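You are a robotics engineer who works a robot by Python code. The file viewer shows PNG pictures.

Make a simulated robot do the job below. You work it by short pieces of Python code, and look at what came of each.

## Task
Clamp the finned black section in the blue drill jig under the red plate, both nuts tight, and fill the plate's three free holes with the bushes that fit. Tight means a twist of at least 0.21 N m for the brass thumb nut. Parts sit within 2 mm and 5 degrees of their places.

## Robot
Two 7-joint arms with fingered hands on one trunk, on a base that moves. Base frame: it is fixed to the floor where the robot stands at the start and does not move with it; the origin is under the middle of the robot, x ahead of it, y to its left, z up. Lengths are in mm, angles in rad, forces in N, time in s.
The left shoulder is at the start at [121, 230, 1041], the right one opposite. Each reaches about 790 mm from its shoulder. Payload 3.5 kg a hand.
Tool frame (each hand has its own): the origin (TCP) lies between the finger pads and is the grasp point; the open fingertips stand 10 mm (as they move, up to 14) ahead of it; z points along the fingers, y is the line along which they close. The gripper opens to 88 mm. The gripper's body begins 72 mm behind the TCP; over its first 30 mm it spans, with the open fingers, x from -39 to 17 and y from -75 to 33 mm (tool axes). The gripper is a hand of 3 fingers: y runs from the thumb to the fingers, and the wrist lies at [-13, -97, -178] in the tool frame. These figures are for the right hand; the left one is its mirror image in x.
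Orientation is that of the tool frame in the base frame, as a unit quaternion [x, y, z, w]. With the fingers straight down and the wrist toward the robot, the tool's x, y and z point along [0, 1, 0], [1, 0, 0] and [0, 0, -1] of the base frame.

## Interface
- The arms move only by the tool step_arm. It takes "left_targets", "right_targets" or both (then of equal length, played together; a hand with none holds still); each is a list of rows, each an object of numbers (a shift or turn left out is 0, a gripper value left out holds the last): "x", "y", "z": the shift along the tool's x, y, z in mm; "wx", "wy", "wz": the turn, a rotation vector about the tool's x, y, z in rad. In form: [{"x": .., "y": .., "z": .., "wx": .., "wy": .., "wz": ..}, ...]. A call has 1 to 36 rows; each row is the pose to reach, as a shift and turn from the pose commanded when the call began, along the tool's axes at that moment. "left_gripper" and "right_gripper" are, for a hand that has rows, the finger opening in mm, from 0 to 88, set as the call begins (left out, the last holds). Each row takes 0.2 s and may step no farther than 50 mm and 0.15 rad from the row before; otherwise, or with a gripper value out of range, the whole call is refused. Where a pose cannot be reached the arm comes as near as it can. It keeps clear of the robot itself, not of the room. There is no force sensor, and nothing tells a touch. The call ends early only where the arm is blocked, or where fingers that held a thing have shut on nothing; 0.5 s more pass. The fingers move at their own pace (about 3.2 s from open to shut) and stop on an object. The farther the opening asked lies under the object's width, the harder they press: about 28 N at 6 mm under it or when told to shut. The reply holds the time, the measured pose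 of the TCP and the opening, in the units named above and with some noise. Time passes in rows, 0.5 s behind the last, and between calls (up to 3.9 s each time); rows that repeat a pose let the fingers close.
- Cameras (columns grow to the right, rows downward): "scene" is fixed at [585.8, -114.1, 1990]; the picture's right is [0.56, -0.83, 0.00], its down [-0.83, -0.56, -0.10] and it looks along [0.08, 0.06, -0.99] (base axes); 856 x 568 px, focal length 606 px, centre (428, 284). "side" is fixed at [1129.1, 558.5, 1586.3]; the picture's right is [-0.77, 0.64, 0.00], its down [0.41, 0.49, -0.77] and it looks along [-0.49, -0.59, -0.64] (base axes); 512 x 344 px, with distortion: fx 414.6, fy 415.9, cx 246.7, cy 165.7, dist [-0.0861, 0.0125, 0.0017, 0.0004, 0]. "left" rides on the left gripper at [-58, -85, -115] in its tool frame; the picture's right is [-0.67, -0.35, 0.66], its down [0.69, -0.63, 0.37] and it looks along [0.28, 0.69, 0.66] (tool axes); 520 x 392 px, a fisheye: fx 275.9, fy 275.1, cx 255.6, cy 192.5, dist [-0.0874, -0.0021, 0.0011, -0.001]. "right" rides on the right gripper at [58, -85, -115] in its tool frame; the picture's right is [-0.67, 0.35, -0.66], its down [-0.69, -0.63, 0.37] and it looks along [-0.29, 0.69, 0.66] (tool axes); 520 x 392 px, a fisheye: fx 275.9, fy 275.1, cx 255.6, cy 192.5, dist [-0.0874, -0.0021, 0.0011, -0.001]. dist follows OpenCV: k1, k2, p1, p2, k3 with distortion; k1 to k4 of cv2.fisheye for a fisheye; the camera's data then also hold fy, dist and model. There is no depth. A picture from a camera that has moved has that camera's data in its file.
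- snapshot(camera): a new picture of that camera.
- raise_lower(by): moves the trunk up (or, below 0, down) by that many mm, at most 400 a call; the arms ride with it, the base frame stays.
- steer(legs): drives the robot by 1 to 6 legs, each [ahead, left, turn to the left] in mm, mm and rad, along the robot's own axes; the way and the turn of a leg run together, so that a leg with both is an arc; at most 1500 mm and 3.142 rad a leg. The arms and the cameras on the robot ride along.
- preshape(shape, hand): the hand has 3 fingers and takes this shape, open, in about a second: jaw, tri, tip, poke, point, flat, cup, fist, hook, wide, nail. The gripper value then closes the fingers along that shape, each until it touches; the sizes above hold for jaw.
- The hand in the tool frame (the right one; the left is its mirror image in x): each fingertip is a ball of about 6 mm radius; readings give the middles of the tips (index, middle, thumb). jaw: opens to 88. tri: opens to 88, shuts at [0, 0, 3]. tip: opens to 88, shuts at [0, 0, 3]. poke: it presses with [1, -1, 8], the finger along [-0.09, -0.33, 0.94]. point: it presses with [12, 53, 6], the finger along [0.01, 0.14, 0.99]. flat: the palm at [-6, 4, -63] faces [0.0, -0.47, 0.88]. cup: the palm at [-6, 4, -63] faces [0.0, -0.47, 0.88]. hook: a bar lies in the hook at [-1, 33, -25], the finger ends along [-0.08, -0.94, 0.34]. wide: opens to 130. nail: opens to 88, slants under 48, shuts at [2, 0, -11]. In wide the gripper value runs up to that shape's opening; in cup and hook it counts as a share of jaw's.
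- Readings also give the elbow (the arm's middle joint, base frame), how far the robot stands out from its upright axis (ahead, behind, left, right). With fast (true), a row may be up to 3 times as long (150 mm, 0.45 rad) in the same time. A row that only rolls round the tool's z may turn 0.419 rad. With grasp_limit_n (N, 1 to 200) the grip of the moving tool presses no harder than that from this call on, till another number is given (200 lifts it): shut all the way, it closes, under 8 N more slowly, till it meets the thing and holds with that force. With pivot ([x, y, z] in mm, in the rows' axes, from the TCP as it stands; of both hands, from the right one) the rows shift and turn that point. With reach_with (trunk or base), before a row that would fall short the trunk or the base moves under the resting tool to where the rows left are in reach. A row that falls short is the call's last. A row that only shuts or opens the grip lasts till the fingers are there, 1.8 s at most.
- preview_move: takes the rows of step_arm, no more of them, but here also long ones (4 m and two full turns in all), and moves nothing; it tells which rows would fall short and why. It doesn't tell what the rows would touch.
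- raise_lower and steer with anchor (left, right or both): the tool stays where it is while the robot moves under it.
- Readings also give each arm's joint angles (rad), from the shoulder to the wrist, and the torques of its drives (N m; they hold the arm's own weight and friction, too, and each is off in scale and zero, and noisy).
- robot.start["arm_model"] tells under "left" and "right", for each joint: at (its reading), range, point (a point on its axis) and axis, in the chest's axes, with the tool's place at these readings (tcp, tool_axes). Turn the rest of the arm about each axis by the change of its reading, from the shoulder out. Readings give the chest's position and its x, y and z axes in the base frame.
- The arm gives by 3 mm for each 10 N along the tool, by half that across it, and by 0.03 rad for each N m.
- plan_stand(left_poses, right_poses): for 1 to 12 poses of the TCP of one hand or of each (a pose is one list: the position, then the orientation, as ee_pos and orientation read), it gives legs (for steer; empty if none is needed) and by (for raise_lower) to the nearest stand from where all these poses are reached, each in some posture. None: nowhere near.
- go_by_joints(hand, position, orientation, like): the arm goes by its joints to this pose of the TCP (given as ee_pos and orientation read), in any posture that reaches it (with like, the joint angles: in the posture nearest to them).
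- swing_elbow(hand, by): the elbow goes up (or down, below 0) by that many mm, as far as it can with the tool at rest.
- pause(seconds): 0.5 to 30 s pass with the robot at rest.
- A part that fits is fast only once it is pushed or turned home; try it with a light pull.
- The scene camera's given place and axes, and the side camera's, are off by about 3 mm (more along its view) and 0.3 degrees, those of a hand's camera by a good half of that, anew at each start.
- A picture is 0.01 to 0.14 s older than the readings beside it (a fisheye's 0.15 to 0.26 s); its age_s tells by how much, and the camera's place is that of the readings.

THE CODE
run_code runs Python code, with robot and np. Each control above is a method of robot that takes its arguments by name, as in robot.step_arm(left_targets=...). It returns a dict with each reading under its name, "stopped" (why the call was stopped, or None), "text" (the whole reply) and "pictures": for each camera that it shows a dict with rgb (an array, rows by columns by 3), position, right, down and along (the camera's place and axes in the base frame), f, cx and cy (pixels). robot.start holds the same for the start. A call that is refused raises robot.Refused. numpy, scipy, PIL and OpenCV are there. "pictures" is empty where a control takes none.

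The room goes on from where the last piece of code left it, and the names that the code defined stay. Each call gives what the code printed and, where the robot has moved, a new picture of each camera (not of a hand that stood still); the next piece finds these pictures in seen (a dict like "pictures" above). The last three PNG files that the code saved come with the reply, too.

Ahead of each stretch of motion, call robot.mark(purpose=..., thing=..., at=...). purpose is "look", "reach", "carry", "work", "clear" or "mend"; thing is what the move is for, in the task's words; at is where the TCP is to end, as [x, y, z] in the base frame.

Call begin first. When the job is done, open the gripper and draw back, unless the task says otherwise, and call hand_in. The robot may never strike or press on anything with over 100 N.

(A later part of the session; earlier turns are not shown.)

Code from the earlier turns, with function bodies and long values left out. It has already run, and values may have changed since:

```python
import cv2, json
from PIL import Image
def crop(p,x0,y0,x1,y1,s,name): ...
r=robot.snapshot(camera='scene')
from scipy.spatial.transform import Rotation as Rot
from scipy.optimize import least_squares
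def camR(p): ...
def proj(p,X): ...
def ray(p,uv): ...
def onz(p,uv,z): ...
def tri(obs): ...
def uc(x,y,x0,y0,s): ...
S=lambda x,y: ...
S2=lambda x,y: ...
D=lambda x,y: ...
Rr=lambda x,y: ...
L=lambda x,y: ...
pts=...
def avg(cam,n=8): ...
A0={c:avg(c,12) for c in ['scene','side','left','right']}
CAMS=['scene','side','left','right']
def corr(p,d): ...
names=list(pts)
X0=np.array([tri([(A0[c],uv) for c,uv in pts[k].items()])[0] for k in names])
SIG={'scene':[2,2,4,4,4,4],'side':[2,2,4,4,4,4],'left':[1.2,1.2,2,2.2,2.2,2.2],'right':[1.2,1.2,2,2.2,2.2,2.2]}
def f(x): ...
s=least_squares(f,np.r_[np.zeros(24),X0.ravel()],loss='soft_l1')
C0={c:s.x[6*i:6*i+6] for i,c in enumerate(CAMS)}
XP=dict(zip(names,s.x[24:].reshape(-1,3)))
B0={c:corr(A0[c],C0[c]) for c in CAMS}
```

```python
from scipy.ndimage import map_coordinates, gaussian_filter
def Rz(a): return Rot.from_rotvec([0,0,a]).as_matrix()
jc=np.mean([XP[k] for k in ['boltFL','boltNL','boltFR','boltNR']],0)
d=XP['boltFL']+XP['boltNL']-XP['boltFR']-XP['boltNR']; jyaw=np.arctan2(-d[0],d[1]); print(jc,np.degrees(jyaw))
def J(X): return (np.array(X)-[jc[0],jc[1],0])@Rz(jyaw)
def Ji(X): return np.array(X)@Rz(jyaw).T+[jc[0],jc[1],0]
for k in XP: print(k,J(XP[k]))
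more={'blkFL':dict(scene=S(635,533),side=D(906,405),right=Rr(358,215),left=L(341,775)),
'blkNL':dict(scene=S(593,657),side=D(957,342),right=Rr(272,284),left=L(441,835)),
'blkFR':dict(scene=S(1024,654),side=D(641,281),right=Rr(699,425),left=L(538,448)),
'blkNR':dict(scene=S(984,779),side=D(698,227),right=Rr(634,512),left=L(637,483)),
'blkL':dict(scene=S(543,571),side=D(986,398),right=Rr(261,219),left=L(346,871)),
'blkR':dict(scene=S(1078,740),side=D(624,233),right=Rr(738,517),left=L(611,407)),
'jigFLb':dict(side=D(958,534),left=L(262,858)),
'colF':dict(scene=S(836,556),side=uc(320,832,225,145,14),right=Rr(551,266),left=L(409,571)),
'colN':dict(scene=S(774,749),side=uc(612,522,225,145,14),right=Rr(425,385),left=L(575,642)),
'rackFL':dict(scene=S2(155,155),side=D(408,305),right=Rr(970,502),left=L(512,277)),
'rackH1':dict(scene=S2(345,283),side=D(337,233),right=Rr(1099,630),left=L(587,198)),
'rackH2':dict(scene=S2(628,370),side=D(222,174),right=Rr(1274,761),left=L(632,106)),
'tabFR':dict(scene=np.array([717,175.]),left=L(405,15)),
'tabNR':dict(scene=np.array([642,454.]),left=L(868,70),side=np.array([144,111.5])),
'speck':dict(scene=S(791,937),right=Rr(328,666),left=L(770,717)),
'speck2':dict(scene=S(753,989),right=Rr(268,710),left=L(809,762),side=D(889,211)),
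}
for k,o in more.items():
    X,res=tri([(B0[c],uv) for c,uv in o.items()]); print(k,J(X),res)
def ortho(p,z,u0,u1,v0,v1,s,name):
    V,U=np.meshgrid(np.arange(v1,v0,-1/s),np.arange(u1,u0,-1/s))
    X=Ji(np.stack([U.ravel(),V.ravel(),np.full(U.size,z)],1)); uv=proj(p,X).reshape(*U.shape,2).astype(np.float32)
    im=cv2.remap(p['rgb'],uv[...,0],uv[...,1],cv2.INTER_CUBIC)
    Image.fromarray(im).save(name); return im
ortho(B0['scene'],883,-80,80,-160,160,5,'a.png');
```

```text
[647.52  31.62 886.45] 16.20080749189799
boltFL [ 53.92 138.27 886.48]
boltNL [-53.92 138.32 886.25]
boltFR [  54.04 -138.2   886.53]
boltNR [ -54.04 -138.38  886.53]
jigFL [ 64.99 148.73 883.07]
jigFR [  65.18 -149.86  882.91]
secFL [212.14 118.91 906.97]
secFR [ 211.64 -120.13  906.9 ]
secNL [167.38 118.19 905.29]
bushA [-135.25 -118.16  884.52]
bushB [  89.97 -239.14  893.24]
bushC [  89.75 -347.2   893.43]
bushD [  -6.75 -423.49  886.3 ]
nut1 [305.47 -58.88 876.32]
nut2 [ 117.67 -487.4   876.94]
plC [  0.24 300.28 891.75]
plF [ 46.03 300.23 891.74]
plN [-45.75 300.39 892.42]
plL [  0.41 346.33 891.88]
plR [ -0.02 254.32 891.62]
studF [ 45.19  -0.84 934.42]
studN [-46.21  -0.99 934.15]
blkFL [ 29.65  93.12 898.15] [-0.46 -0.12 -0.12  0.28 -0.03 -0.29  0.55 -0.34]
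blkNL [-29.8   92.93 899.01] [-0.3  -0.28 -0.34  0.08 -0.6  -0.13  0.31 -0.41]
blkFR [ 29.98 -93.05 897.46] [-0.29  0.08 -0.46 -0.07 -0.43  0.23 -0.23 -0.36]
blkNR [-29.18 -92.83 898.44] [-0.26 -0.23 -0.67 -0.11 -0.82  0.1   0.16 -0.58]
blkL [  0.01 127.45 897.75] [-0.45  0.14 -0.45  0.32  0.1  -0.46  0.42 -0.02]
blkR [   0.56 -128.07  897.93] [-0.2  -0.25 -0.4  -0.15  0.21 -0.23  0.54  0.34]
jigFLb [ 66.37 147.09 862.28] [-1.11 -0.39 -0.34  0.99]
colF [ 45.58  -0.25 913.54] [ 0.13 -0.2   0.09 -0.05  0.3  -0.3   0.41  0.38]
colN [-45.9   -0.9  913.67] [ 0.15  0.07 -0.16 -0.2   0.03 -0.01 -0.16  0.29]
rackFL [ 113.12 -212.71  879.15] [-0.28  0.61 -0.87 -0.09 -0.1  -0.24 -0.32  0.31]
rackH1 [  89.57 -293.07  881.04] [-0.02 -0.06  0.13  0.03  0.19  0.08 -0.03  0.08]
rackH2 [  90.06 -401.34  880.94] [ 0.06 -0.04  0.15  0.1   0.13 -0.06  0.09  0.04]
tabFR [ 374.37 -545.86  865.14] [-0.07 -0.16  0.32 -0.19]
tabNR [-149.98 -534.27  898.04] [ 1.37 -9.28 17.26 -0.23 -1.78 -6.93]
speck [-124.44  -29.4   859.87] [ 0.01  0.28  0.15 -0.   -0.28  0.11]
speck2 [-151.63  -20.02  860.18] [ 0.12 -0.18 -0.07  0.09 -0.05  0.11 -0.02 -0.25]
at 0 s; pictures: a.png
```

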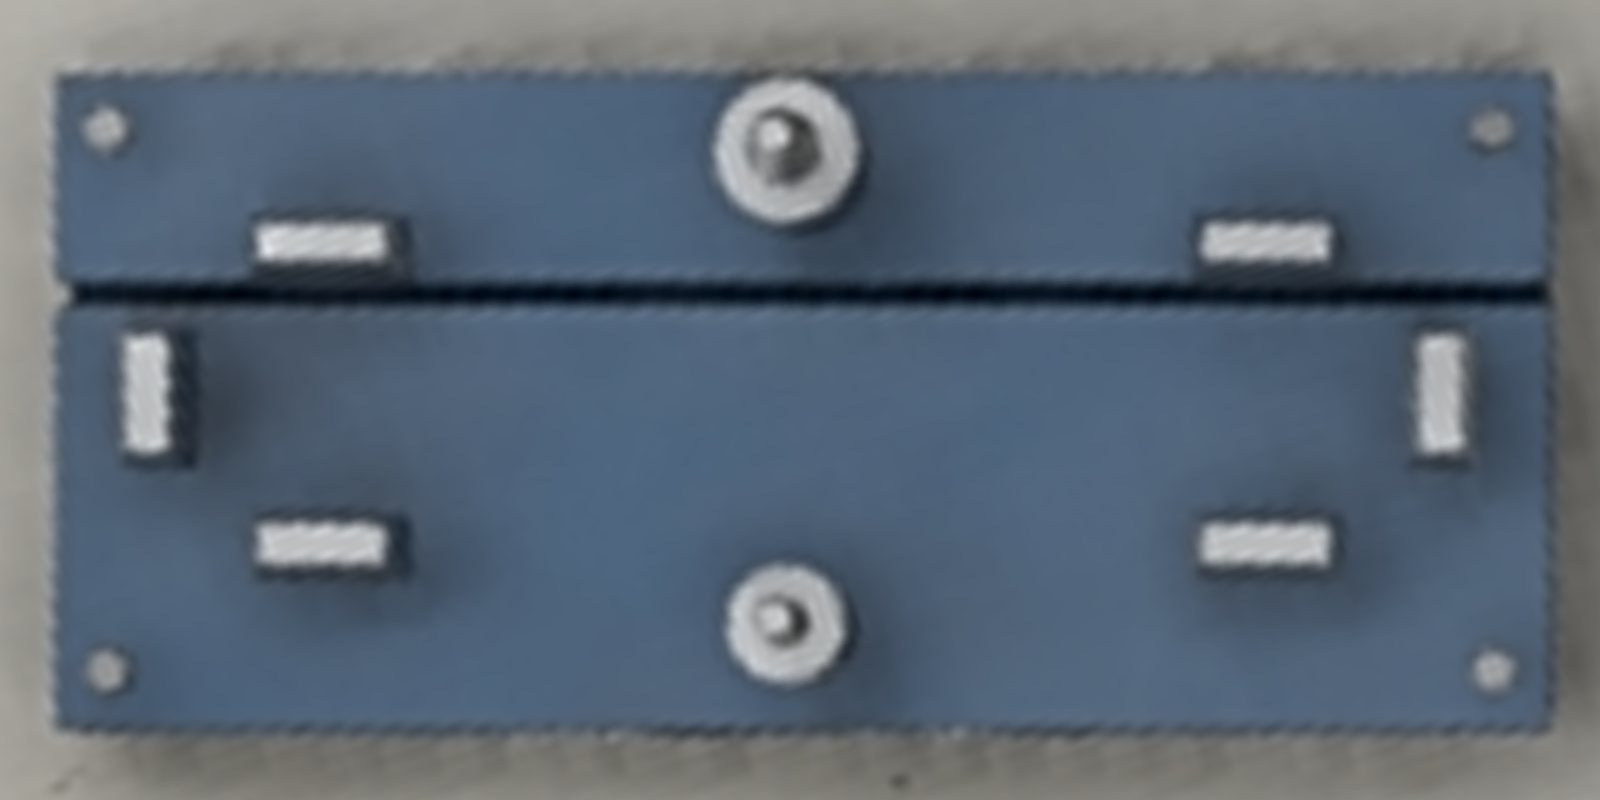

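```python
lib=r'''
import numpy as np, cv2
from scipy.spatial.transform import Rotation as Rot
def T6(v):
    T=np.eye(4); T[:3,:3]=Rot.from_rotvec([v[3],v[4],0]).as_matrix()@Rz(v[5]); T[:3,3]=v[:3]; return T
def ap(T,X): return np.array(X)@T[:3,:3].T+T[:3,3]
def line(a,b,n,m=0.08):
    a=np.array(a,float); b=np.array(b,float); t=np.linspace(m,1-m,n)[:,None]
    return np.hstack([a+(b-a)*t,np.tile((b-a)/np.linalg.norm(b-a),(n,1))])
def circ(x,y,z,r,n=20):
    a=np.arange(n)*2*np.pi/n
    return np.stack([x+r*np.cos(a),y+r*np.sin(a),np.full(n,z),-np.sin(a),np.cos(a),0*a],1)
def poly(P,z,ns):
    return [line([*P[i],z],[*P[(i+1)%len(P)],z],ns[i]) for i in range(len(P))]
def rect(u0,u1,v0,v1): return [(u0,v0),(u1,v0),(u1,v1),(u0,v1)]
def sil(x,y,z0,z1,r,cam,n=4):
    d=np.array([cam[0]-x,cam[1]-y]); Ld=np.linalg.norm(d); a=np.arctan2(d[1],d[0]); b=np.arccos(min(r/max(Ld,1e-6),0.999))
    return [line([x+r*np.cos(a+s*b),y+r*np.sin(a+s*b),z0],[x+r*np.cos(a+s*b),y+r*np.sin(a+s*b),z1],n,0.2) for s in (1,-1)]
def shape(name,g,cam):
    E=[];So=[]
    if name=='jig':   # origin: top face centre
        w,l=g['jw'],g['jl']; R_=rect(-w,w,-l,l)
        E+=poly(R_,0,[14,30,14,30])
        E+=[line([*q,0],[*q,-g['jh']],3,.25) for q in R_]
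        So.append(('b',[-w,-l,-g['jh']],[w,l,0]))
        for s,r,rs in ((1,g['cF'],7),(-1,g['cN'],5)):
            E.append(circ(s*g['sd'],0,g['ch'],r,28)); E+=sil(s*g['sd'],0,0,g['ch'],r,cam)
            So+=[('c',s*g['sd'],0,0,g['ch'],r),('c',s*g['sd'],0,0,g['ch']+11,rs+1.5),('c',s*g['sd'],0,0,g['ch']+25,6)]
        for a in (1,-1):
            for b in (1,-1): So.append(('b',[a*30-8,b*93-15,0],[a*30+8,b*93+15,17]))
            So.append(('b',[-14,a*128-8,0],[14,a*128+8,17]))
    elif name=='sec':  # origin: top centre, fin on -u
        w,l,h,f=g['sw'],g['sl'],g['sh'],g['sf']; R_=rect(-w,w,-l,l)
        E+=poly(R_,0,[8,24,8,24]); E+=[line([w,-l,-h],[w,l,-h],24),line([-w,-l,-f],[-w,l,-f],24)]
        for s in (1,-1): E+=[line([-w+5,s*l,-h],[w,s*l,-h],6),line([w,s*l,0],[w,s*l,-h],4,.2),line([-w,s*l,0],[-w,s*l,-f],4,.2)]
        So+=[('b',[-w,-l,-h],[w,l,0]),('b',[-w,-l,-f],[-w+3,l,0])]
    elif name=='plate':
        a,b,c,d=g['pa'],g['pb'],g['pc'],g['pd']
        Pn=[(a,-b),(a,b),(c,b),(c,d),(-c,d),(-c,b),(-a,b),(-a,-b),(-c,-b),(-c,-d),(c,-d),(c,-b)]
        E+=poly(Pn,0,[7]*12)+poly(Pn,-g['ph'],[7]*12)
        E+=[circ(0,0,0,g['hC']),circ(g['pu'],0,0,g['hF']),circ(-g['pu'],0,0,g['hN']),circ(0,g['pv'],0,g['hL']),circ(0,-g['pv'],0,g['hR'])]
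        So+=[('b',[-a,-b,-g['ph']],[a,b,0]),('b',[-c,-d,-g['ph']],[c,d,0])]
    elif name.startswith('nut'):
        E+=[circ(0,0,0,g['nr'],24),circ(0,0,-g['nh'],g['nr'],24),circ(0,0,0,g['ni'],12)]+sil(0,0,-g['nh'],0,g['nr'],cam)
        So.append(('c',0,0,-g['nh'],0,g['nr']))
    elif name.startswith('bush'):
        k=name[-1]; r=g['br'+k]
        E+=[circ(0,0,0,r,24),circ(0,0,0,g['bi'+k],14)]+sil(0,0,-g['bh'],0,r,cam)
        So.append(('c',0,0,-g['bh'],0,r))
    elif name=='rack':
        w,l=g['rw'],g['rl']; E+=poly(rect(-w,w,-l,l),0,[6,20,6,20])
        E+=[circ(0,g['rp']/2,0,g['r1']),circ(0,-1.5*g['rp'],0,g['r2'])]
        So.append(('b',[-w,-l,-20],[w,l,0]))
    return np.vstack(E),So
def occl(So,cam,X,eps=0.25):
    D=X-cam; o=np.zeros(len(X),bool)
    D=np.where(np.abs(D)<1e-9,1e-9,D)
    for s in So:
        if s[0]=='b':
            t0=(np.array(s[1])+eps-cam)/D; t1=(np.array(s[2])-eps-cam)/D
            a=np.minimum(t0,t1).max(1); b=np.maximum(t0,t1).min(1)
        else:
            _,x,y,z0,z1,r=s; r=r-eps; c=cam[:2]-[x,y]; A=(D[:,:2]**2).sum(1); B=D[:,:2]@c; C=c@c-r*r; q=B*B-A*C
            sq=np.sqrt(np.maximum(q,0)); a=(-B-sq)/A; b=(-B+sq)/A
            t0=(z0+eps-cam[2])/D[:,2]; t1=(z1-eps-cam[2])/D[:,2]
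            a=np.maximum(a,np.minimum(t0,t1)); b=np.where(q>0,np.minimum(b,np.maximum(t0,t1)),-1)
        o|=(a<b)&(a<1)&(b>0)
    return o
def edges_world(name,g,T,campos):
    cl=ap(np.linalg.inv(T),campos); E,So=shape(name,g,cl)
    return ap(T,E[:,:3]),E[:,3:]@T[:3,:3].T,So,cl
def visible(p,g,poses,name):
    X,Tn,_,_=edges_world(name,g,poses[name],p['position']); o=np.zeros(len(X),bool)
    for n2,T in poses.items():
        Ti=np.linalg.inv(T); cl=ap(Ti,p['position']); _,So=shape(n2,g,cl); o|=occl(So,cl,ap(Ti,X),0.25 if n2==name else -0.01)
    uv=proj(p,X); H,W=p['rgb'].shape[:2]
    ok=~o&(uv[:,0]>4)&(uv[:,0]<W-5)&(uv[:,1]>4)&(uv[:,1]<H-5)&(((X-p['position'])@p['along'])>10)
    if p.get('model')=='fisheye': ok&=np.hypot(uv[:,0]-p['cx'],uv[:,1]-p['cy'])<262
    if p.get('mask') is not None:
        ii=np.clip(np.round(uv).astype(int),0,[W-1,H-1]); ok&=~p['mask'][ii[:,1],ii[:,0]]
    return X,Tn,uv,ok
def match(p,g,poses,name,rad=2.0,thr=7):
    X,Tn,uv,ok=visible(p,g,poses,name); idx=np.where(ok)[0]
    if len(idx)==0: return idx,np.zeros((0,2)),np.zeros((0,2))
    t=proj(p,X[idx]+Tn[idx]*0.1)-uv[idx]; t/=np.linalg.norm(t,axis=1)[:,None]+1e-12; n=np.stack([-t[:,1],t[:,0]],1)
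    ss=np.arange(-rad-0.5,rad+0.51,0.1); prof=0
    for o in (-0.6,0,0.6):
        Q=(uv[idx][:,None]+t[:,None]*o+n[:,None]*ss[None,:,None]).astype(np.float32)
        prof=prof+cv2.remap(p['img'].astype(np.float32),Q[...,0],Q[...,1],cv2.INTER_CUBIC)/3
    from scipy.ndimage import gaussian_filter1d
    gr=np.linalg.norm(prof[:,10:]-prof[:,:-10],axis=2)/1.732; s2=ss[5:-5]; gr=gaussian_filter1d(gr,2.5,axis=1,mode='nearest')
    pk=np.zeros_like(gr,bool); pk[:,1:-1]=(gr[:,1:-1]>=gr[:,:-2])&(gr[:,1:-1]>gr[:,2:])
    sc=np.where(pk&(gr>thr),gr*np.exp(-0.5*(s2/rad*1.2)**2),0); j=sc.argmax(1); good=sc.max(1)>0
    m=uv[idx]+n*s2[j][:,None]
    return idx[good],m[good],n[good]
def draw(p,g,poses,box,s,fn,names=None,extra=None):
    x0,y0,x1,y1=box; im=np.array(Image.fromarray(p['rgb']).crop(box).resize((int((x1-x0)*s),int((y1-y0)*s)),Image.BICUBIC))
    for nme in (names or poses):
        X,Tn,uv,ok=visible(p,g,poses,nme)
        for q in uv[ok]: cv2.circle(im,tuple(int(round(v*16)) for v in ((q+0.5-[x0,y0])*s-0.5)),24,(0,255,0),-1,cv2.LINE_AA,4)
    if extra is not None:
        for q in proj(p,extra): cv2.circle(im,tuple(int(round(v*16)) for v in ((q+0.5-[x0,y0])*s-0.5)),24,(255,0,255),-1,cv2.LINE_AA,4)
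    Image.fromarray(im).save(fn)
'''
exec(lib)
G=dict(jw=65,jl=149.5,jh=24,sd=46,ch=30,cF=14,cN=12,sw=22.5,sl=120,sh=30,sf=38,pa=66,pb=19,pc=18,pd=63,ph=10,pu=46,pv=46,hC=10,hF=8,hN=6,hL=8,hR=5.5,
 nr=15,nh=16,ni=4,bh=12,brA=13.5,biA=5.5,brB=11.5,biB=4,brC=9.5,biC=2.5,brD=16,biD=7.5,rw=23,rl=108,rp=54,r1=12.5,r2=10)
def p6(X,yaw=jyaw): return np.r_[X,0,0,yaw]
PO={'jig':p6(Ji([0,0,884])),'sec@0':p6(Ji([189.6,-0.5,906.5])),'plate@0':p6(XP['plC']),'rack':p6(Ji([90,-320,881]))}
for k in ['nut1','nut2','bushA','bushB','bushC','bushD']: PO[k+'@0']=p6(XP[k])
CC={c:C0[c].copy() for c in CAMS}
VIEWS=[]
def handmask(p,polyg):
    m=np.zeros(p['rgb'].shape[:2],np.uint8); cv2.fillPoly(m,[np.array(polyg,np.int32)],1); return m>0
A0['left']['mask']=handmask(A0['left'],[(0,165),(70,200),(130,145),(185,138),(260,180),(245,215),(220,215),(255,272),(300,290),(328,320),(315,345),(170,290),(110,300),(110,392),(0,392)])
A0['right']['mask']=handmask(A0['right'],[(520,155),(450,195),(390,142),(330,137),(250,180),(275,212),(265,250),(185,315),(200,338),(350,280),(405,330),(405,392),(520,392)])
for c in CAMS: VIEWS.append(dict(p=A0[c],objs=list(PO),d=np.zeros(6)))
def vp(v,CC_=None): return corr(v['p'],(CC_ or CC)[v['p']['cam']]+v['d'])
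def vposes(v,PO_=None): return {k.split('@')[0]:T6((PO_ or PO)[k]) for k in v['objs']}
def fit(views,gfree,pfree,cams,rads=(2,1.5,1.2),vfree=True,priors=None,verbose=True,only=None):
    # pfree: {key:[indices]}
    for rad in rads:
        M=[]
        for v in views:
            p=vp(v); ps=vposes(v)
            for k in v['objs']:
                if k in v.get('skip',()) or (only and k not in only): continue
                idx,m,n=match(p,G,ps,k.split('@')[0],rad)
                if len(idx)>3: M.append((v,k,idx,m,n))
        var=[(G,k,0.01) for k in gfree]+[(PO[k],i,0.01 if i<3 else 1e-4) for k in pfree for i in pfree[k]]+[(CC[c],i,0.01) for c in cams for i in range(6)]
        hv=[v for v in views if v['p']['cam'] in('left','right')] if vfree else []
        var+=[(v['d'],i,0.01) for v in hv for i in range(6)]
        def r1(m_):
            v,k,idx,m,n=m_; p=vp(v); X=edges_world(k.split('@')[0],G,T6(PO[k]),p['position'])[0][idx]
            return ((proj(p,X)-m)*n).sum(1)/0.4
        def rp():
            r=[CC[c]/SIG[c] for c in cams]+[v['d']/np.array([.15,.15,.15,.7,.7,.7]) for v in hv]+[[(G[k]-G0[k])/3 for k in gfree]]
            if priors: r.append(priors())
            return np.concatenate(r)
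        for it in range(3):
            rs=[r1(m_) for m_ in M]; r0=np.concatenate(rs); q0=rp(); Jm=np.zeros((len(r0)+len(q0),len(var)))
            off=np.r_[0,np.cumsum([len(x) for x in rs])]
            for j,(o,k,h) in enumerate(var):
                o[k]+=h
                for i,m_ in enumerate(M):
                    if (o is G and GOWN(k,m_[1])) or o is PO[m_[1]] or o is CC[m_[0]['p']['cam']] or o is m_[0]['d']:
                        Jm[off[i]:off[i+1],j]=(r1(m_)-rs[i])/h
                Jm[len(r0):,j]=(rp()-q0)/h; o[k]-=h
            w=np.r_[1/np.sqrt(1+(r0/0.7)**2),np.ones(len(q0))]; A=Jm*w[:,None]; b=np.r_[r0,q0]*w
            Hh=A.T@A+np.diag([1e-3 if h>1e-3 else 1 for _,_,h in var]); dx=-np.linalg.solve(Hh,A.T@b)
            for (o,k,h),x in zip(var,dx): o[k]+=x
    sd=np.sqrt(np.diag(np.linalg.inv(Hh)))
    if verbose:
        print('n',len(r0),'mad px',np.median(np.abs(r0))*.4)
        if gfree: print({k:round(float(G[k]),2) for k in gfree})
        j=len(gfree)
        for k in pfree:
            print(k,PO[k][:3],np.degrees(PO[k][3:]),'sd',sd[j:j+len(pfree[k])]*[1 if i<3 else 57.3 for i in pfree[k]]); j+=len(pfree[k])
        for c in cams: print(c,CC[c],'sd',sd[j:j+6]); j+=6
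def GOWN(k,obj):
    o=obj.split('@')[0]
    if k in('jw','jl','jh','sd','ch','cF','cN'): return o=='jig'
    return {'s':'sec','p':'pla','h':'pla','n':'nut','b':'bus','r':'rac'}[k[0]]==o[:3]
G={k:float(v) for k,v in G.items()}; G0=dict(G)
PF={k:([0,1,2,5] if k[:3] in('jig','sec','pla','rac') else [0,1,2]) for k in PO}
import time; t=time.time()
fit(VIEWS,[k for k in G if k not in('jh','bh')],PF,CAMS); print(time.time()-t)
draw(vp(VIEWS[0]),G,vposes(VIEWS[0]),(180,110,680,390),3,'a.png')
draw(vp(VIEWS[1]),G,vposes(VIEWS[1]),(60,120,430,310),4,'b.png')
draw(vp(VIEWS[3]),G,vposes(VIEWS[3]),(20,0,300,190),5,'c.png')
```

```text
n 2887 mad px 0.0996972697617792
{'jw': 65.73, 'jl': 149.83, 'sd': 46.03, 'ch': 30.51, 'cF': 13.55, 'cN': 11.07, 'sw': 22.37, 'sl': 119.68, 'sh': 29.55, 'sf': 40.88, 'pa': 67.83, 'pb': 18.89, 'pc': 19.05, 'pd': 62.79, 'ph': 11.15, 'pu': 46.12, 'pv': 45.99, 'hC': 10.14, 'hF': 8.09, 'hN': 5.98, 'hL': 7.63, 'hR': 4.91, 'nr': 14.52, 'nh': 11.01, 'ni': 3.62, 'brA': 12.96, 'biA': 5.07, 'brB': 10.85, 'biB': 3.1, 'brC': 8.78, 'biC': 1.99, 'brD': 15.36, 'biD': 7.2, 'rw': 24.15, 'rl': 107.9, 'rp': 53.93, 'r1': 12.65, 'r2': 10.11}
jig [647.39  31.4  883.81] [ 0.    0.   16.22] sd [1.17 0.9  1.39 0.08]
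sec@0 [829.76  84.53 907.98] [ 0.   0.  16.2] sd [1.43 1.01 1.36 0.09]
plate@0 [563.47 319.74 892.33] [ 0.    0.   16.28] sd [1.13 1.23 1.39 0.1 ]
rack [ 823.13 -250.63  880.31] [ 0.    0.   16.24] sd [1.5  1.13 1.43 0.1 ]
nut1@0 [956.87  60.5  876.25] [ 0.   0.  16.2] sd [1.68 1.08 1.44]
nut2@0 [ 896.43 -403.32  876.06] [ 0.   0.  16.2] sd [1.71 1.42 1.5 ]
bushA@0 [ 550.16 -119.17  884.86] [ 0.   0.  16.2] sd [1.11 0.9  1.42]
bushB@0 [ 800.47 -172.73  893.53] [ 0.   0.  16.2] sd [1.43 1.02 1.4 ]
bushC@0 [ 830.77 -276.64  892.7 ] [ 0.   0.  16.2] sd [1.53 1.17 1.42]
bushD@0 [ 759.03 -377.1   884.5 ] [ 0.   0.  16.2] sd [1.46 1.32 1.48]
scene [-0.11 -0.14  0.4  -3.11  1.94 -3.2 ] sd [1.26 1.52 2.01 1.45 1.12 1.24]
side [-0.2  -0.48 -0.34  0.71 -4.59  2.75] sd [1.34 1.42 2.4  1.04 1.15 1.09]
left [ 0.05 -0.36  2.29  1.43 -0.96  4.34] sd [0.88 0.85 1.09 1.23 1.21 1.11]
right [-0.14  0.32 -2.23 -0.95 -0.25 -2.34] sd [0.88 0.97 1.12 1.27 1.13 1.14]
2.1501152515411377
at 0 s; pictures: a.png, b.png, c.png
```

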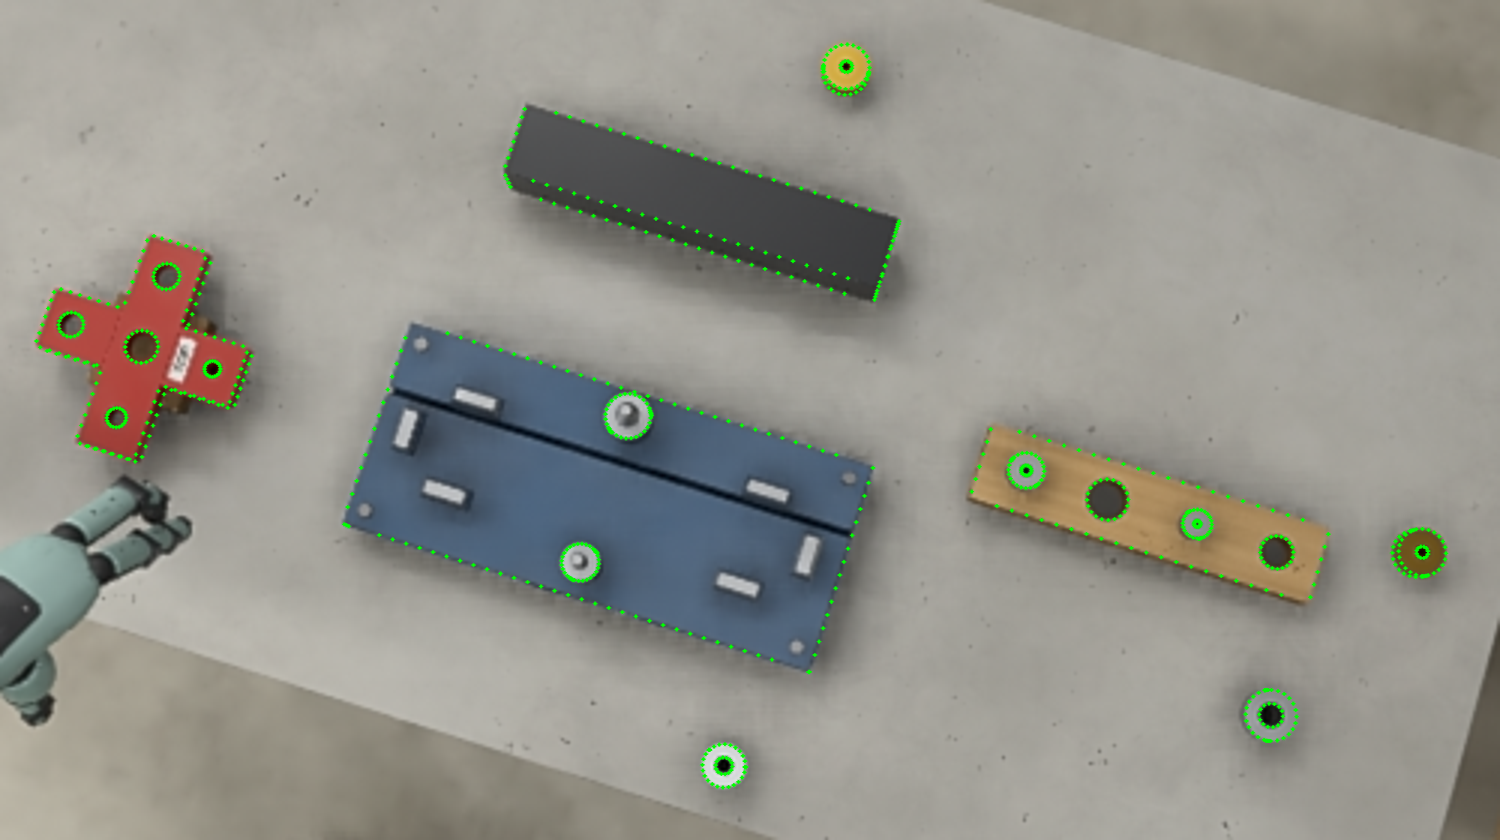

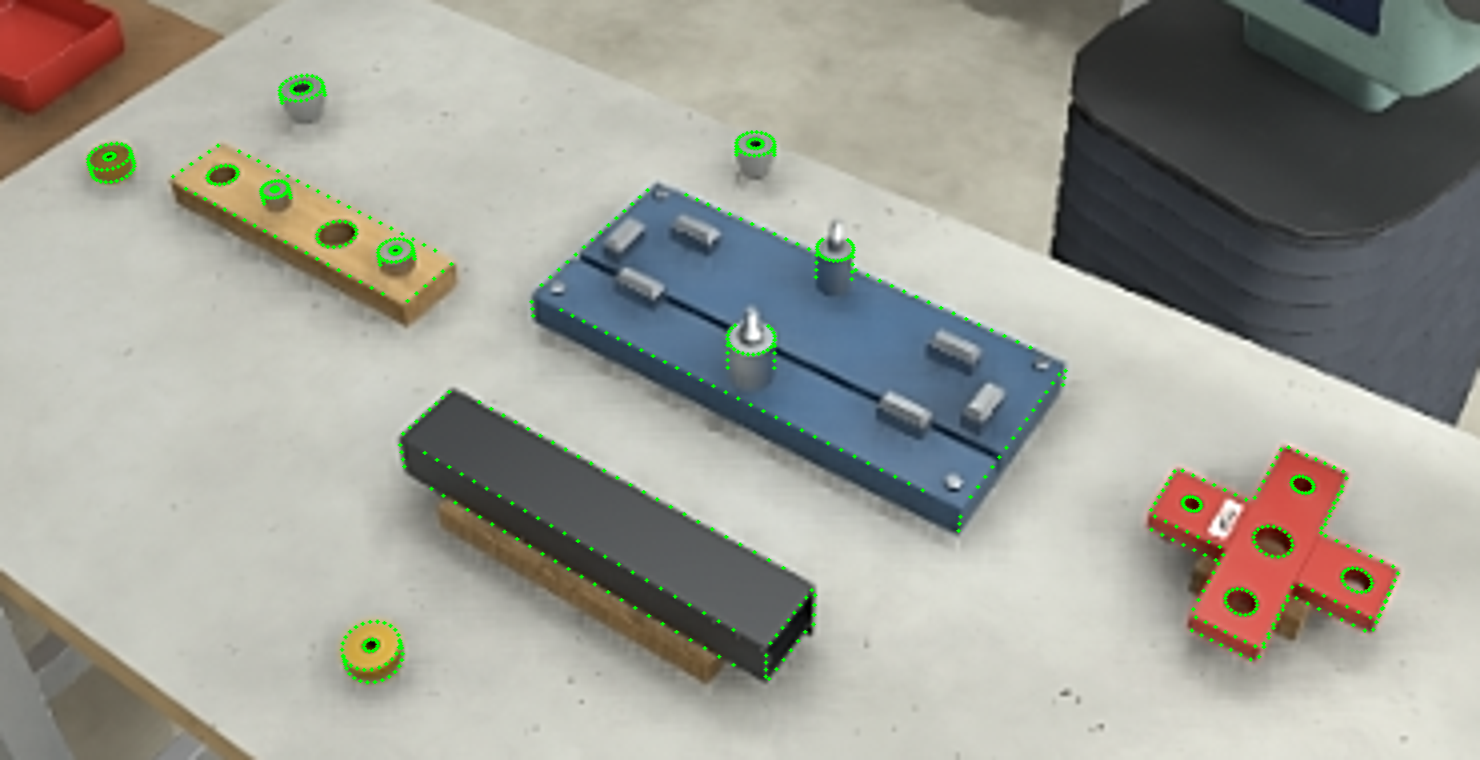

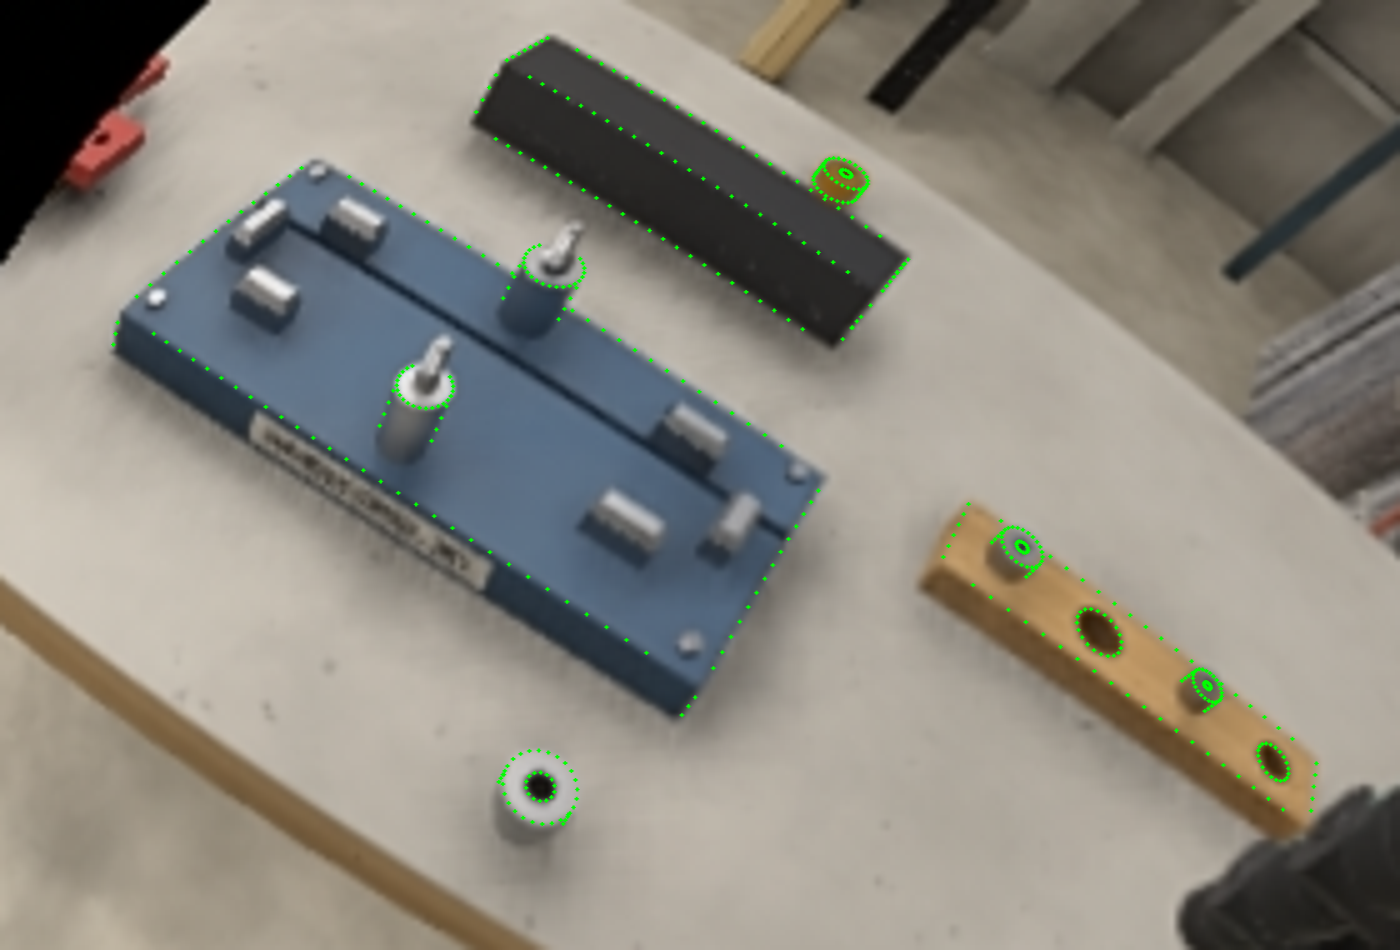

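```python
AM=robot.start['arm_model']
def rotax(a,t):
    K=np.array([[0,-a[2],a[1]],[a[2],0,-a[0]],[-a[1],a[0],0]]); return np.eye(3)+np.sin(t)*K+(1-np.cos(t))*K@K
AMn={h:{k:np.array(v,float) for k,v in AM[h].items()} for h in AM}
for h in AMn: AMn[h]['axis']/=np.linalg.norm(AMn[h]['axis'],axis=1)[:,None]
def fk(h,q,full=False):
    m=AMn[h]; R=np.eye(3); t=np.zeros(3); Ps=[];As=[]
    for i in range(7):
        p=m['point'][i]; a=m['axis'][i]; Ps.append(R@p+t); As.append(R@a)
        Ri=rotax(a,q[i]-m['at'][i]); t=R@(p-Ri@p)+t; R=R@Ri
    T=np.eye(4); T[:3,:3]=R@m['tool_axes'].T; T[:3,3]=R@m['tcp']+t
    return (T,np.array(Ps),np.array(As)) if full else T
def chestT(r):
    T=np.eye(4); u,s,vt=np.linalg.svd(np.array(r['chest axes']).T); T[:3,:3]=u@vt; T[:3,3]=r['chest position']; return T
r=robot.start
for h in ['left','right']:
    T,Ps,As=fk(h,r[h+'_joint angles'],True); print(chestT(r)@T); print(ap(chestT(r),Ps))
    T,Ps,As=fk(h,np.zeros(7),True); print(np.hstack([Ps,As])); print(T)
B={c:vp(v) for c,v in zip(CAMS,VIEWS)}
crop(A0['scene'],130,370,410,568,4,'a.png'); crop(A0['side'],300,0,512,240,4,'b.png')
def quat_yaw(yaw): # tool down, tool y along yaw
    return Rot.from_matrix(Rdown(yaw)).as_quat()
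def Rdown(yaw): return Rz(yaw)@np.array([[0,1,0],[1,0,0],[0,0,-1.]])
def pl(X,yaw): return [float(x) for x in np.r_[X,quat_yaw(yaw)]]
for h in ['left','right']:
  for a,b in [(0,np.pi),(np.pi,0),(0,0)]:
    print(h,a,b,robot.plan_stand(**{h+'_poses':[pl(Ji([190,0,895]),jyaw+a),pl(Ji([0,0,900]),jyaw+b)]})['text'])
```

```text
[[  -0.      1.      0.    456.02]
 [   1.      0.      0.    148.31]
 [   0.      0.     -1.   1184.38]
 [   0.      0.      0.      1.  ]]
[[ 100.15  172.6  1011.68]
 [ 121.06  229.19 1041.63]
 [ 166.63  288.01 1092.87]
 [ 282.91  403.5  1228.52]
 [ 318.47  334.41 1284.81]
 [ 358.82  160.69 1362.  ]
 [ 392.02  160.76 1318.14]]
[[  36.    173.4     0.3     0.     -0.96   -0.3 ]
 [  36.05  240.75    0.37    1.     -0.      0.  ]
 [  36.39  240.7   -89.97   -0.      0.      1.  ]
 [  66.09  240.62 -300.63   -0.     -1.      0.  ]
 [  37.55  240.65 -392.24   -0.      0.      1.  ]
 [  38.3   240.66 -586.57   -0.     -0.87    0.5 ]
 [  38.52  240.66 -641.58   -0.      0.      1.  ]]
[[   0.      0.8    -0.6     9.4 ]
 [   1.     -0.     -0.    227.96]
 [  -0.     -0.6    -0.8  -786.95]
 [   0.      0.      0.      1.  ]]
[[  -0.      1.      0.    402.31]
 [   1.      0.     -0.   -238.61]
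 [  -0.      0.     -1.   1129.98]
 [   0.      0.      0.      1.  ]]
[[ 100.08 -173.4  1011.66]
 [ 125.01 -231.7  1034.49]
 [ 154.25 -311.81 1064.43]
 [ 235.41 -485.53 1156.49]
 [ 267.85 -420.16 1218.65]
 [ 304.99 -251.29 1307.51]
 [ 338.13 -251.26 1263.7 ]]
[[  35.9  -172.6     0.4    -0.     -0.96    0.3 ]
 [  35.88 -240.      0.37   -1.      0.     -0.  ]
 [  36.23 -240.08  -90.01    0.     -0.     -1.  ]
 [  65.85 -240.21 -300.63   -0.     -1.      0.  ]
 [  37.27 -240.23 -392.14    0.     -0.     -1.  ]
 [  37.93 -240.36 -586.54    0.     -0.87   -0.5 ]
 [  38.17 -240.38 -641.47    0.     -0.     -1.  ]]
[[   0.      0.8    -0.6     9.16]
 [   1.     -0.     -0.   -227.77]
 [  -0.     -0.6    -0.8  -786.93]
 [   0.      0.      0.      1.  ]]
left 0 3.141592653589793 legs: [[150.0, -75.0, 0.0]]
by: -100.0
left 3.141592653589793 0 legs: [[300.0, 150.0, 0.0], [0.0, 0.0, -0.524]]
by: 100.0
left 0 0 legs: [[150.0, -75.0, 0.0]]
by: 0.0
right 0 3.141592653589793 legs: [[225.0, 75.0, 0.0]]
by: 0.0
right 3.141592653589793 0 legs: [[225.0, 75.0, 0.0], [0.0, 0.0, 1.571]]
by: 0.0
right 0 0 legs: [[225.0, 75.0, 0.0]]
by: 0.0
at 0 s; pictures: scene, side, a.png, b.png
```

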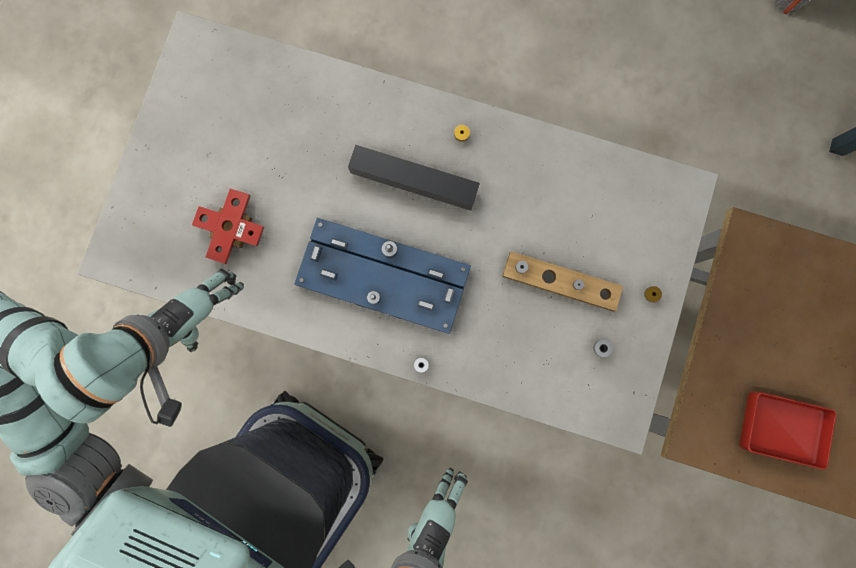

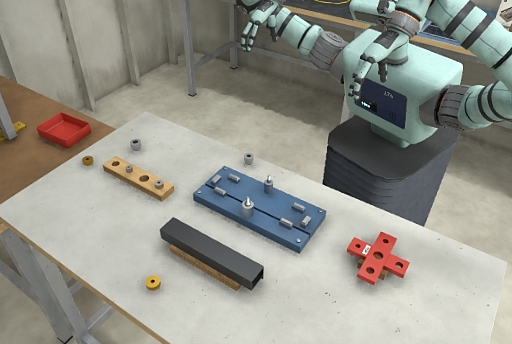

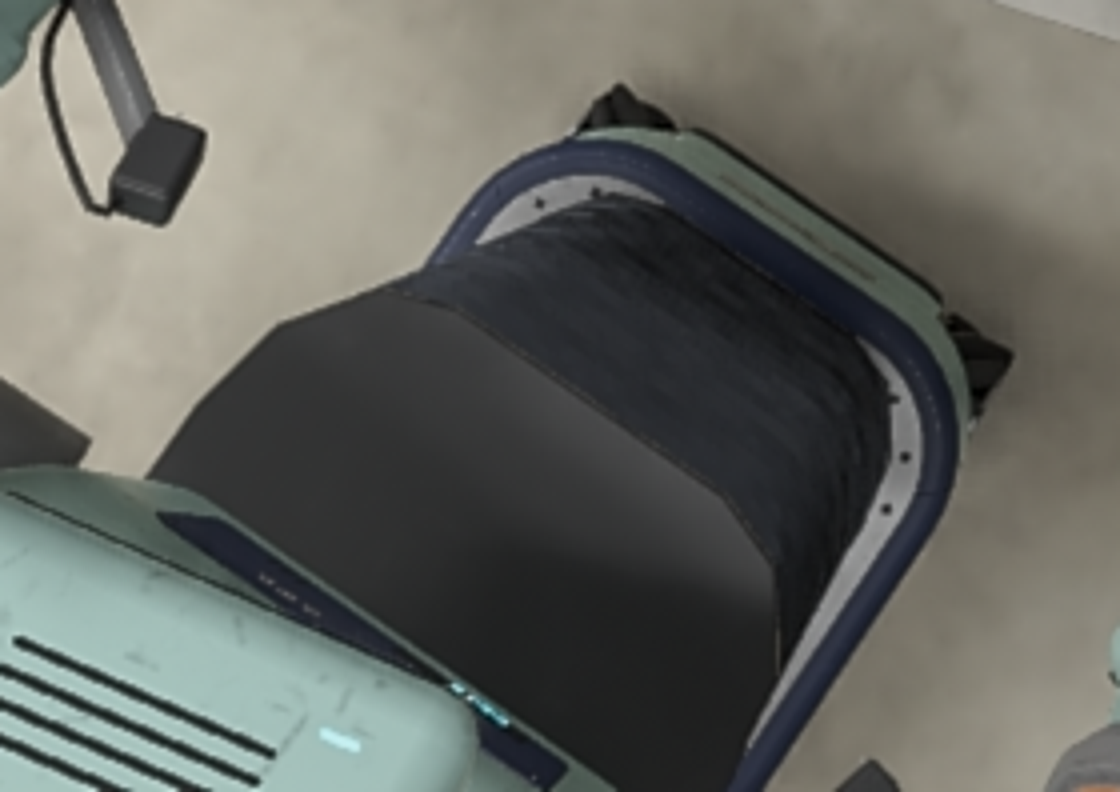

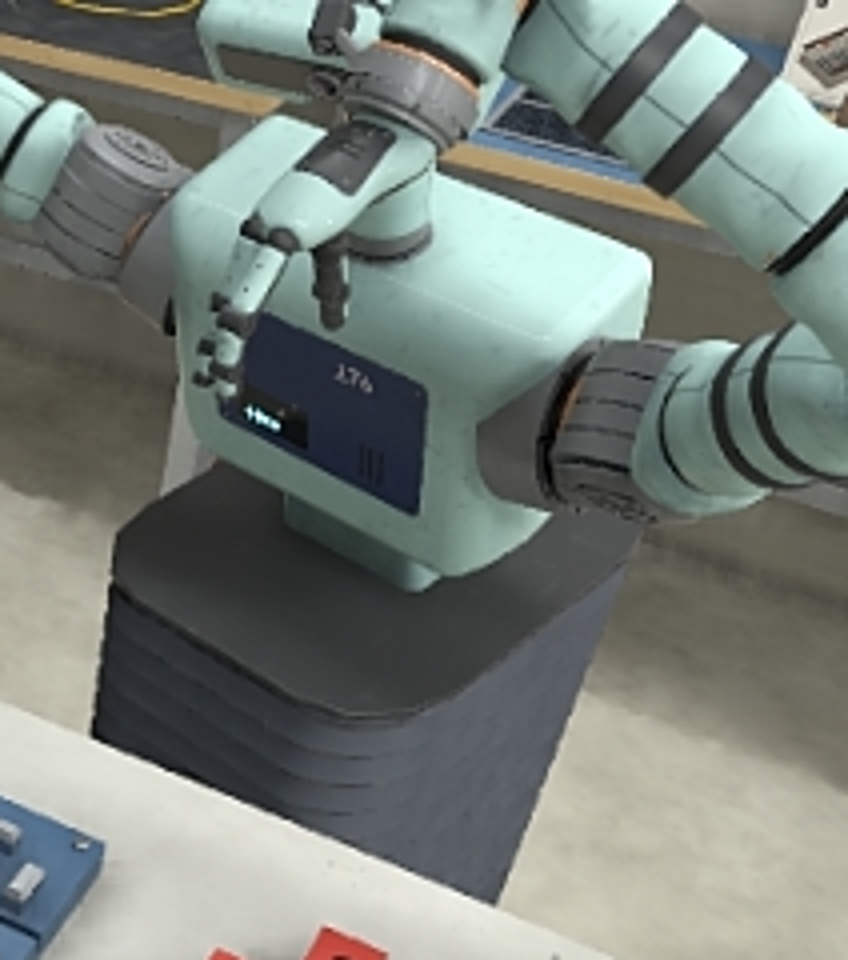

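```python
for a,b in [((455,308),(300,700)),((402,293),(380,722)),((725,492),(115,585)),((775,570),(118,540))]:
    print(tri([(B['scene'],uc(*a,130,370,4)),(B['side'],uc(*b,300,0,4))]))
print(onz(B['scene'],uc(820,210,130,370,4),150),onz(B['scene'],uc(620,85,130,370,4),60),onz(B['scene'],uc(1012,355,130,370,4),60))
jc=PO['jig'][:3].copy(); jyaw=PO['jig'][5]
print([J(onz(B['scene'],uv,860)) for uv in [(79,274),(642,454)]])
def TT(X,R):
    T=np.eye(4); T[:3,:3]=R; T[:3,3]=X; return T
def measT(r,h): return TT(r[h+'_ee_pos'],Rot.from_quat(r[h+'_orientation']).as_matrix())
def rows(T0,Ts):
    out=[]; Ti=np.linalg.inv(T0); prev=np.zeros(3)
    for T in Ts:
        D_=Ti@T; w=Rot.from_matrix(D_[:3,:3]).as_rotvec(); n=np.linalg.norm(w)
        if n>1e-6:
            w2=w*(1-2*np.pi/n)
            if np.linalg.norm(w2-prev)<np.linalg.norm(w-prev): w=w2
        prev=w
        out.append(dict(zip(['x','y','z','wx','wy','wz'],[float(v) for v in np.r_[D_[:3,3],w]])))
    return out
def JT(u,v,z,deg): return TT(Ji([u,v,z]),Rdown(jyaw+np.radians(deg)))
def vprev(h,stand,Ts):
    Tb=TT(Ji([stand[0],stand[1],0]),Rz(jyaw+np.radians(stand[2]))); Ti=np.linalg.inv(Tb)
    try: return robot.preview_move(**{h+'_targets':rows(measT(robot.start,h),[Ti@T for T in Ts])})
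    except robot.Refused as e: return {'text':'REFUSED '+str(e)}
for h,sg in [('right',1),('left',-1)]:
  for st in [(-440,0,0),(-440,-60,0),(-400,0,0)]:
    Ts=[JT(190,-sg*30,960,0),JT(190,-sg*30,895,0),JT(190,-sg*30,990,0)]+[JT(190*(1-k/6),sg*30*(k/3-1),990,sg*30*k) for k in range(1,7)]+[JT(0,sg*30,900,sg*180)]
    r=vprev(h,st,Ts); print(h,st,r['text']); 
print(r.keys())
```

```text
(array([217.99,  83.07, 767.07]), array([-0.34,  0.04, -0.54,  0.09]))
(array([198.86, 119.1 , 753.21]), array([-5.2 ,  0.53, -8.09,  1.37]))
(array([229.  , -82.03, 787.57]), array([ 1.91, -0.33,  3.27, -0.38]))
(array([ 213.04, -118.37,  802.32]), array([-1.18,  0.21, -2.1 ,  0.24]))
[242.64  -2.99 150.  ] [217.74 188.14  60.  ] [ 217.86 -184.65   60.  ]
[array([-168.85,  546.49,  860.  ]), array([-168.24, -549.83,  860.  ])]
right (-440, 0, 0) right hand would fall short: row 8, 9, 10 (row 8: joint 5 at its end (1 is at the shoulder); short by 15.0 mm and 0.227 rad; another posture of the arm reaches the last pose; with reach_with the robot looks for a place from which the rows are in reach)
right fingertips at the last pose, as now bent (base frame): [[390.0, 24.0, 899.0], [389.0, 38.0, 898.0], [489.0, 29.0, 900.0]]
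right (-440, -60, 0) right hand would fall short: row 8, 9, 10 (row 8: joint 5 at its end (1 is at the shoulder); short by 6.0 mm and 0.07 rad; another posture of the arm reaches the last pose; with reach_with the robot looks for a place from which the rows are in reach)
right fingertips at the last pose, as now bent (base frame): [[390.0, 84.0, 899.0], [389.0, 98.0, 898.0], [489.0, 89.0, 900.0]]
right (-400, 0, 0) right hand would fall short: row 8, 9, 10 (row 8: joint 5 at its end (1 is at the shoulder); short by 11.0 mm and 0.175 rad; another posture of the arm reaches the last pose; with reach_with the robot looks for a place from which the rows are in reach)
right fingertips at the last pose, as now bent (base frame): [[350.0, 24.0, 899.0], [349.0, 38.0, 898.0], [449.0, 29.0, 900.0]]
left (-440, 0, 0) left hand would fall short: row 8, 9, 10 (row 8: joint 5 at its end (1 is at the shoulder); short by 15.0 mm and 0.227 rad; another posture of the arm reaches the last pose; with reach_with the robot looks for a place from which the rows are in reach)
left fingertips at the last pose, as now bent (base frame): [[391.0, -24.0, 899.0], [390.0, -38.0, 898.0], [490.0, -29.0, 900.0]]
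left (-440, -60, 0) left hand would fall short: row 8, 9, 10 (row 8: joint 5 at its end (1 is at the shoulder); short by 24.0 mm and 0.367 rad; another posture of the arm reaches the last pose; with reach_with the robot looks for a place from which the rows are in reach)
left fingertips at the last pose, as now bent (base frame): [[391.0, 36.0, 899.0], [390.0, 22.0, 898.0], [490.0, 31.0, 900.0]]
left (-400, 0, 0) left hand would fall short: row 8, 9, 10 (row 8: joint 5 at its end (1 is at the shoulder); short by 11.0 mm and 0.157 rad; another posture of the arm reaches the last pose; with reach_with the robot looks for a place from which the rows are in reach)
left fingertips at the last pose, as now bent (base frame): [[351.0, -24.0, 899.0], [350.0, -38.0, 898.0], [450.0, -29.0, 900.0]]
dict_keys(['stopped', 'text', 'left hand would fall short', 'left fingertips at the last pose, as now bent (base frame)', 'pictures'])
at 0 s; pictures: scene, side
```

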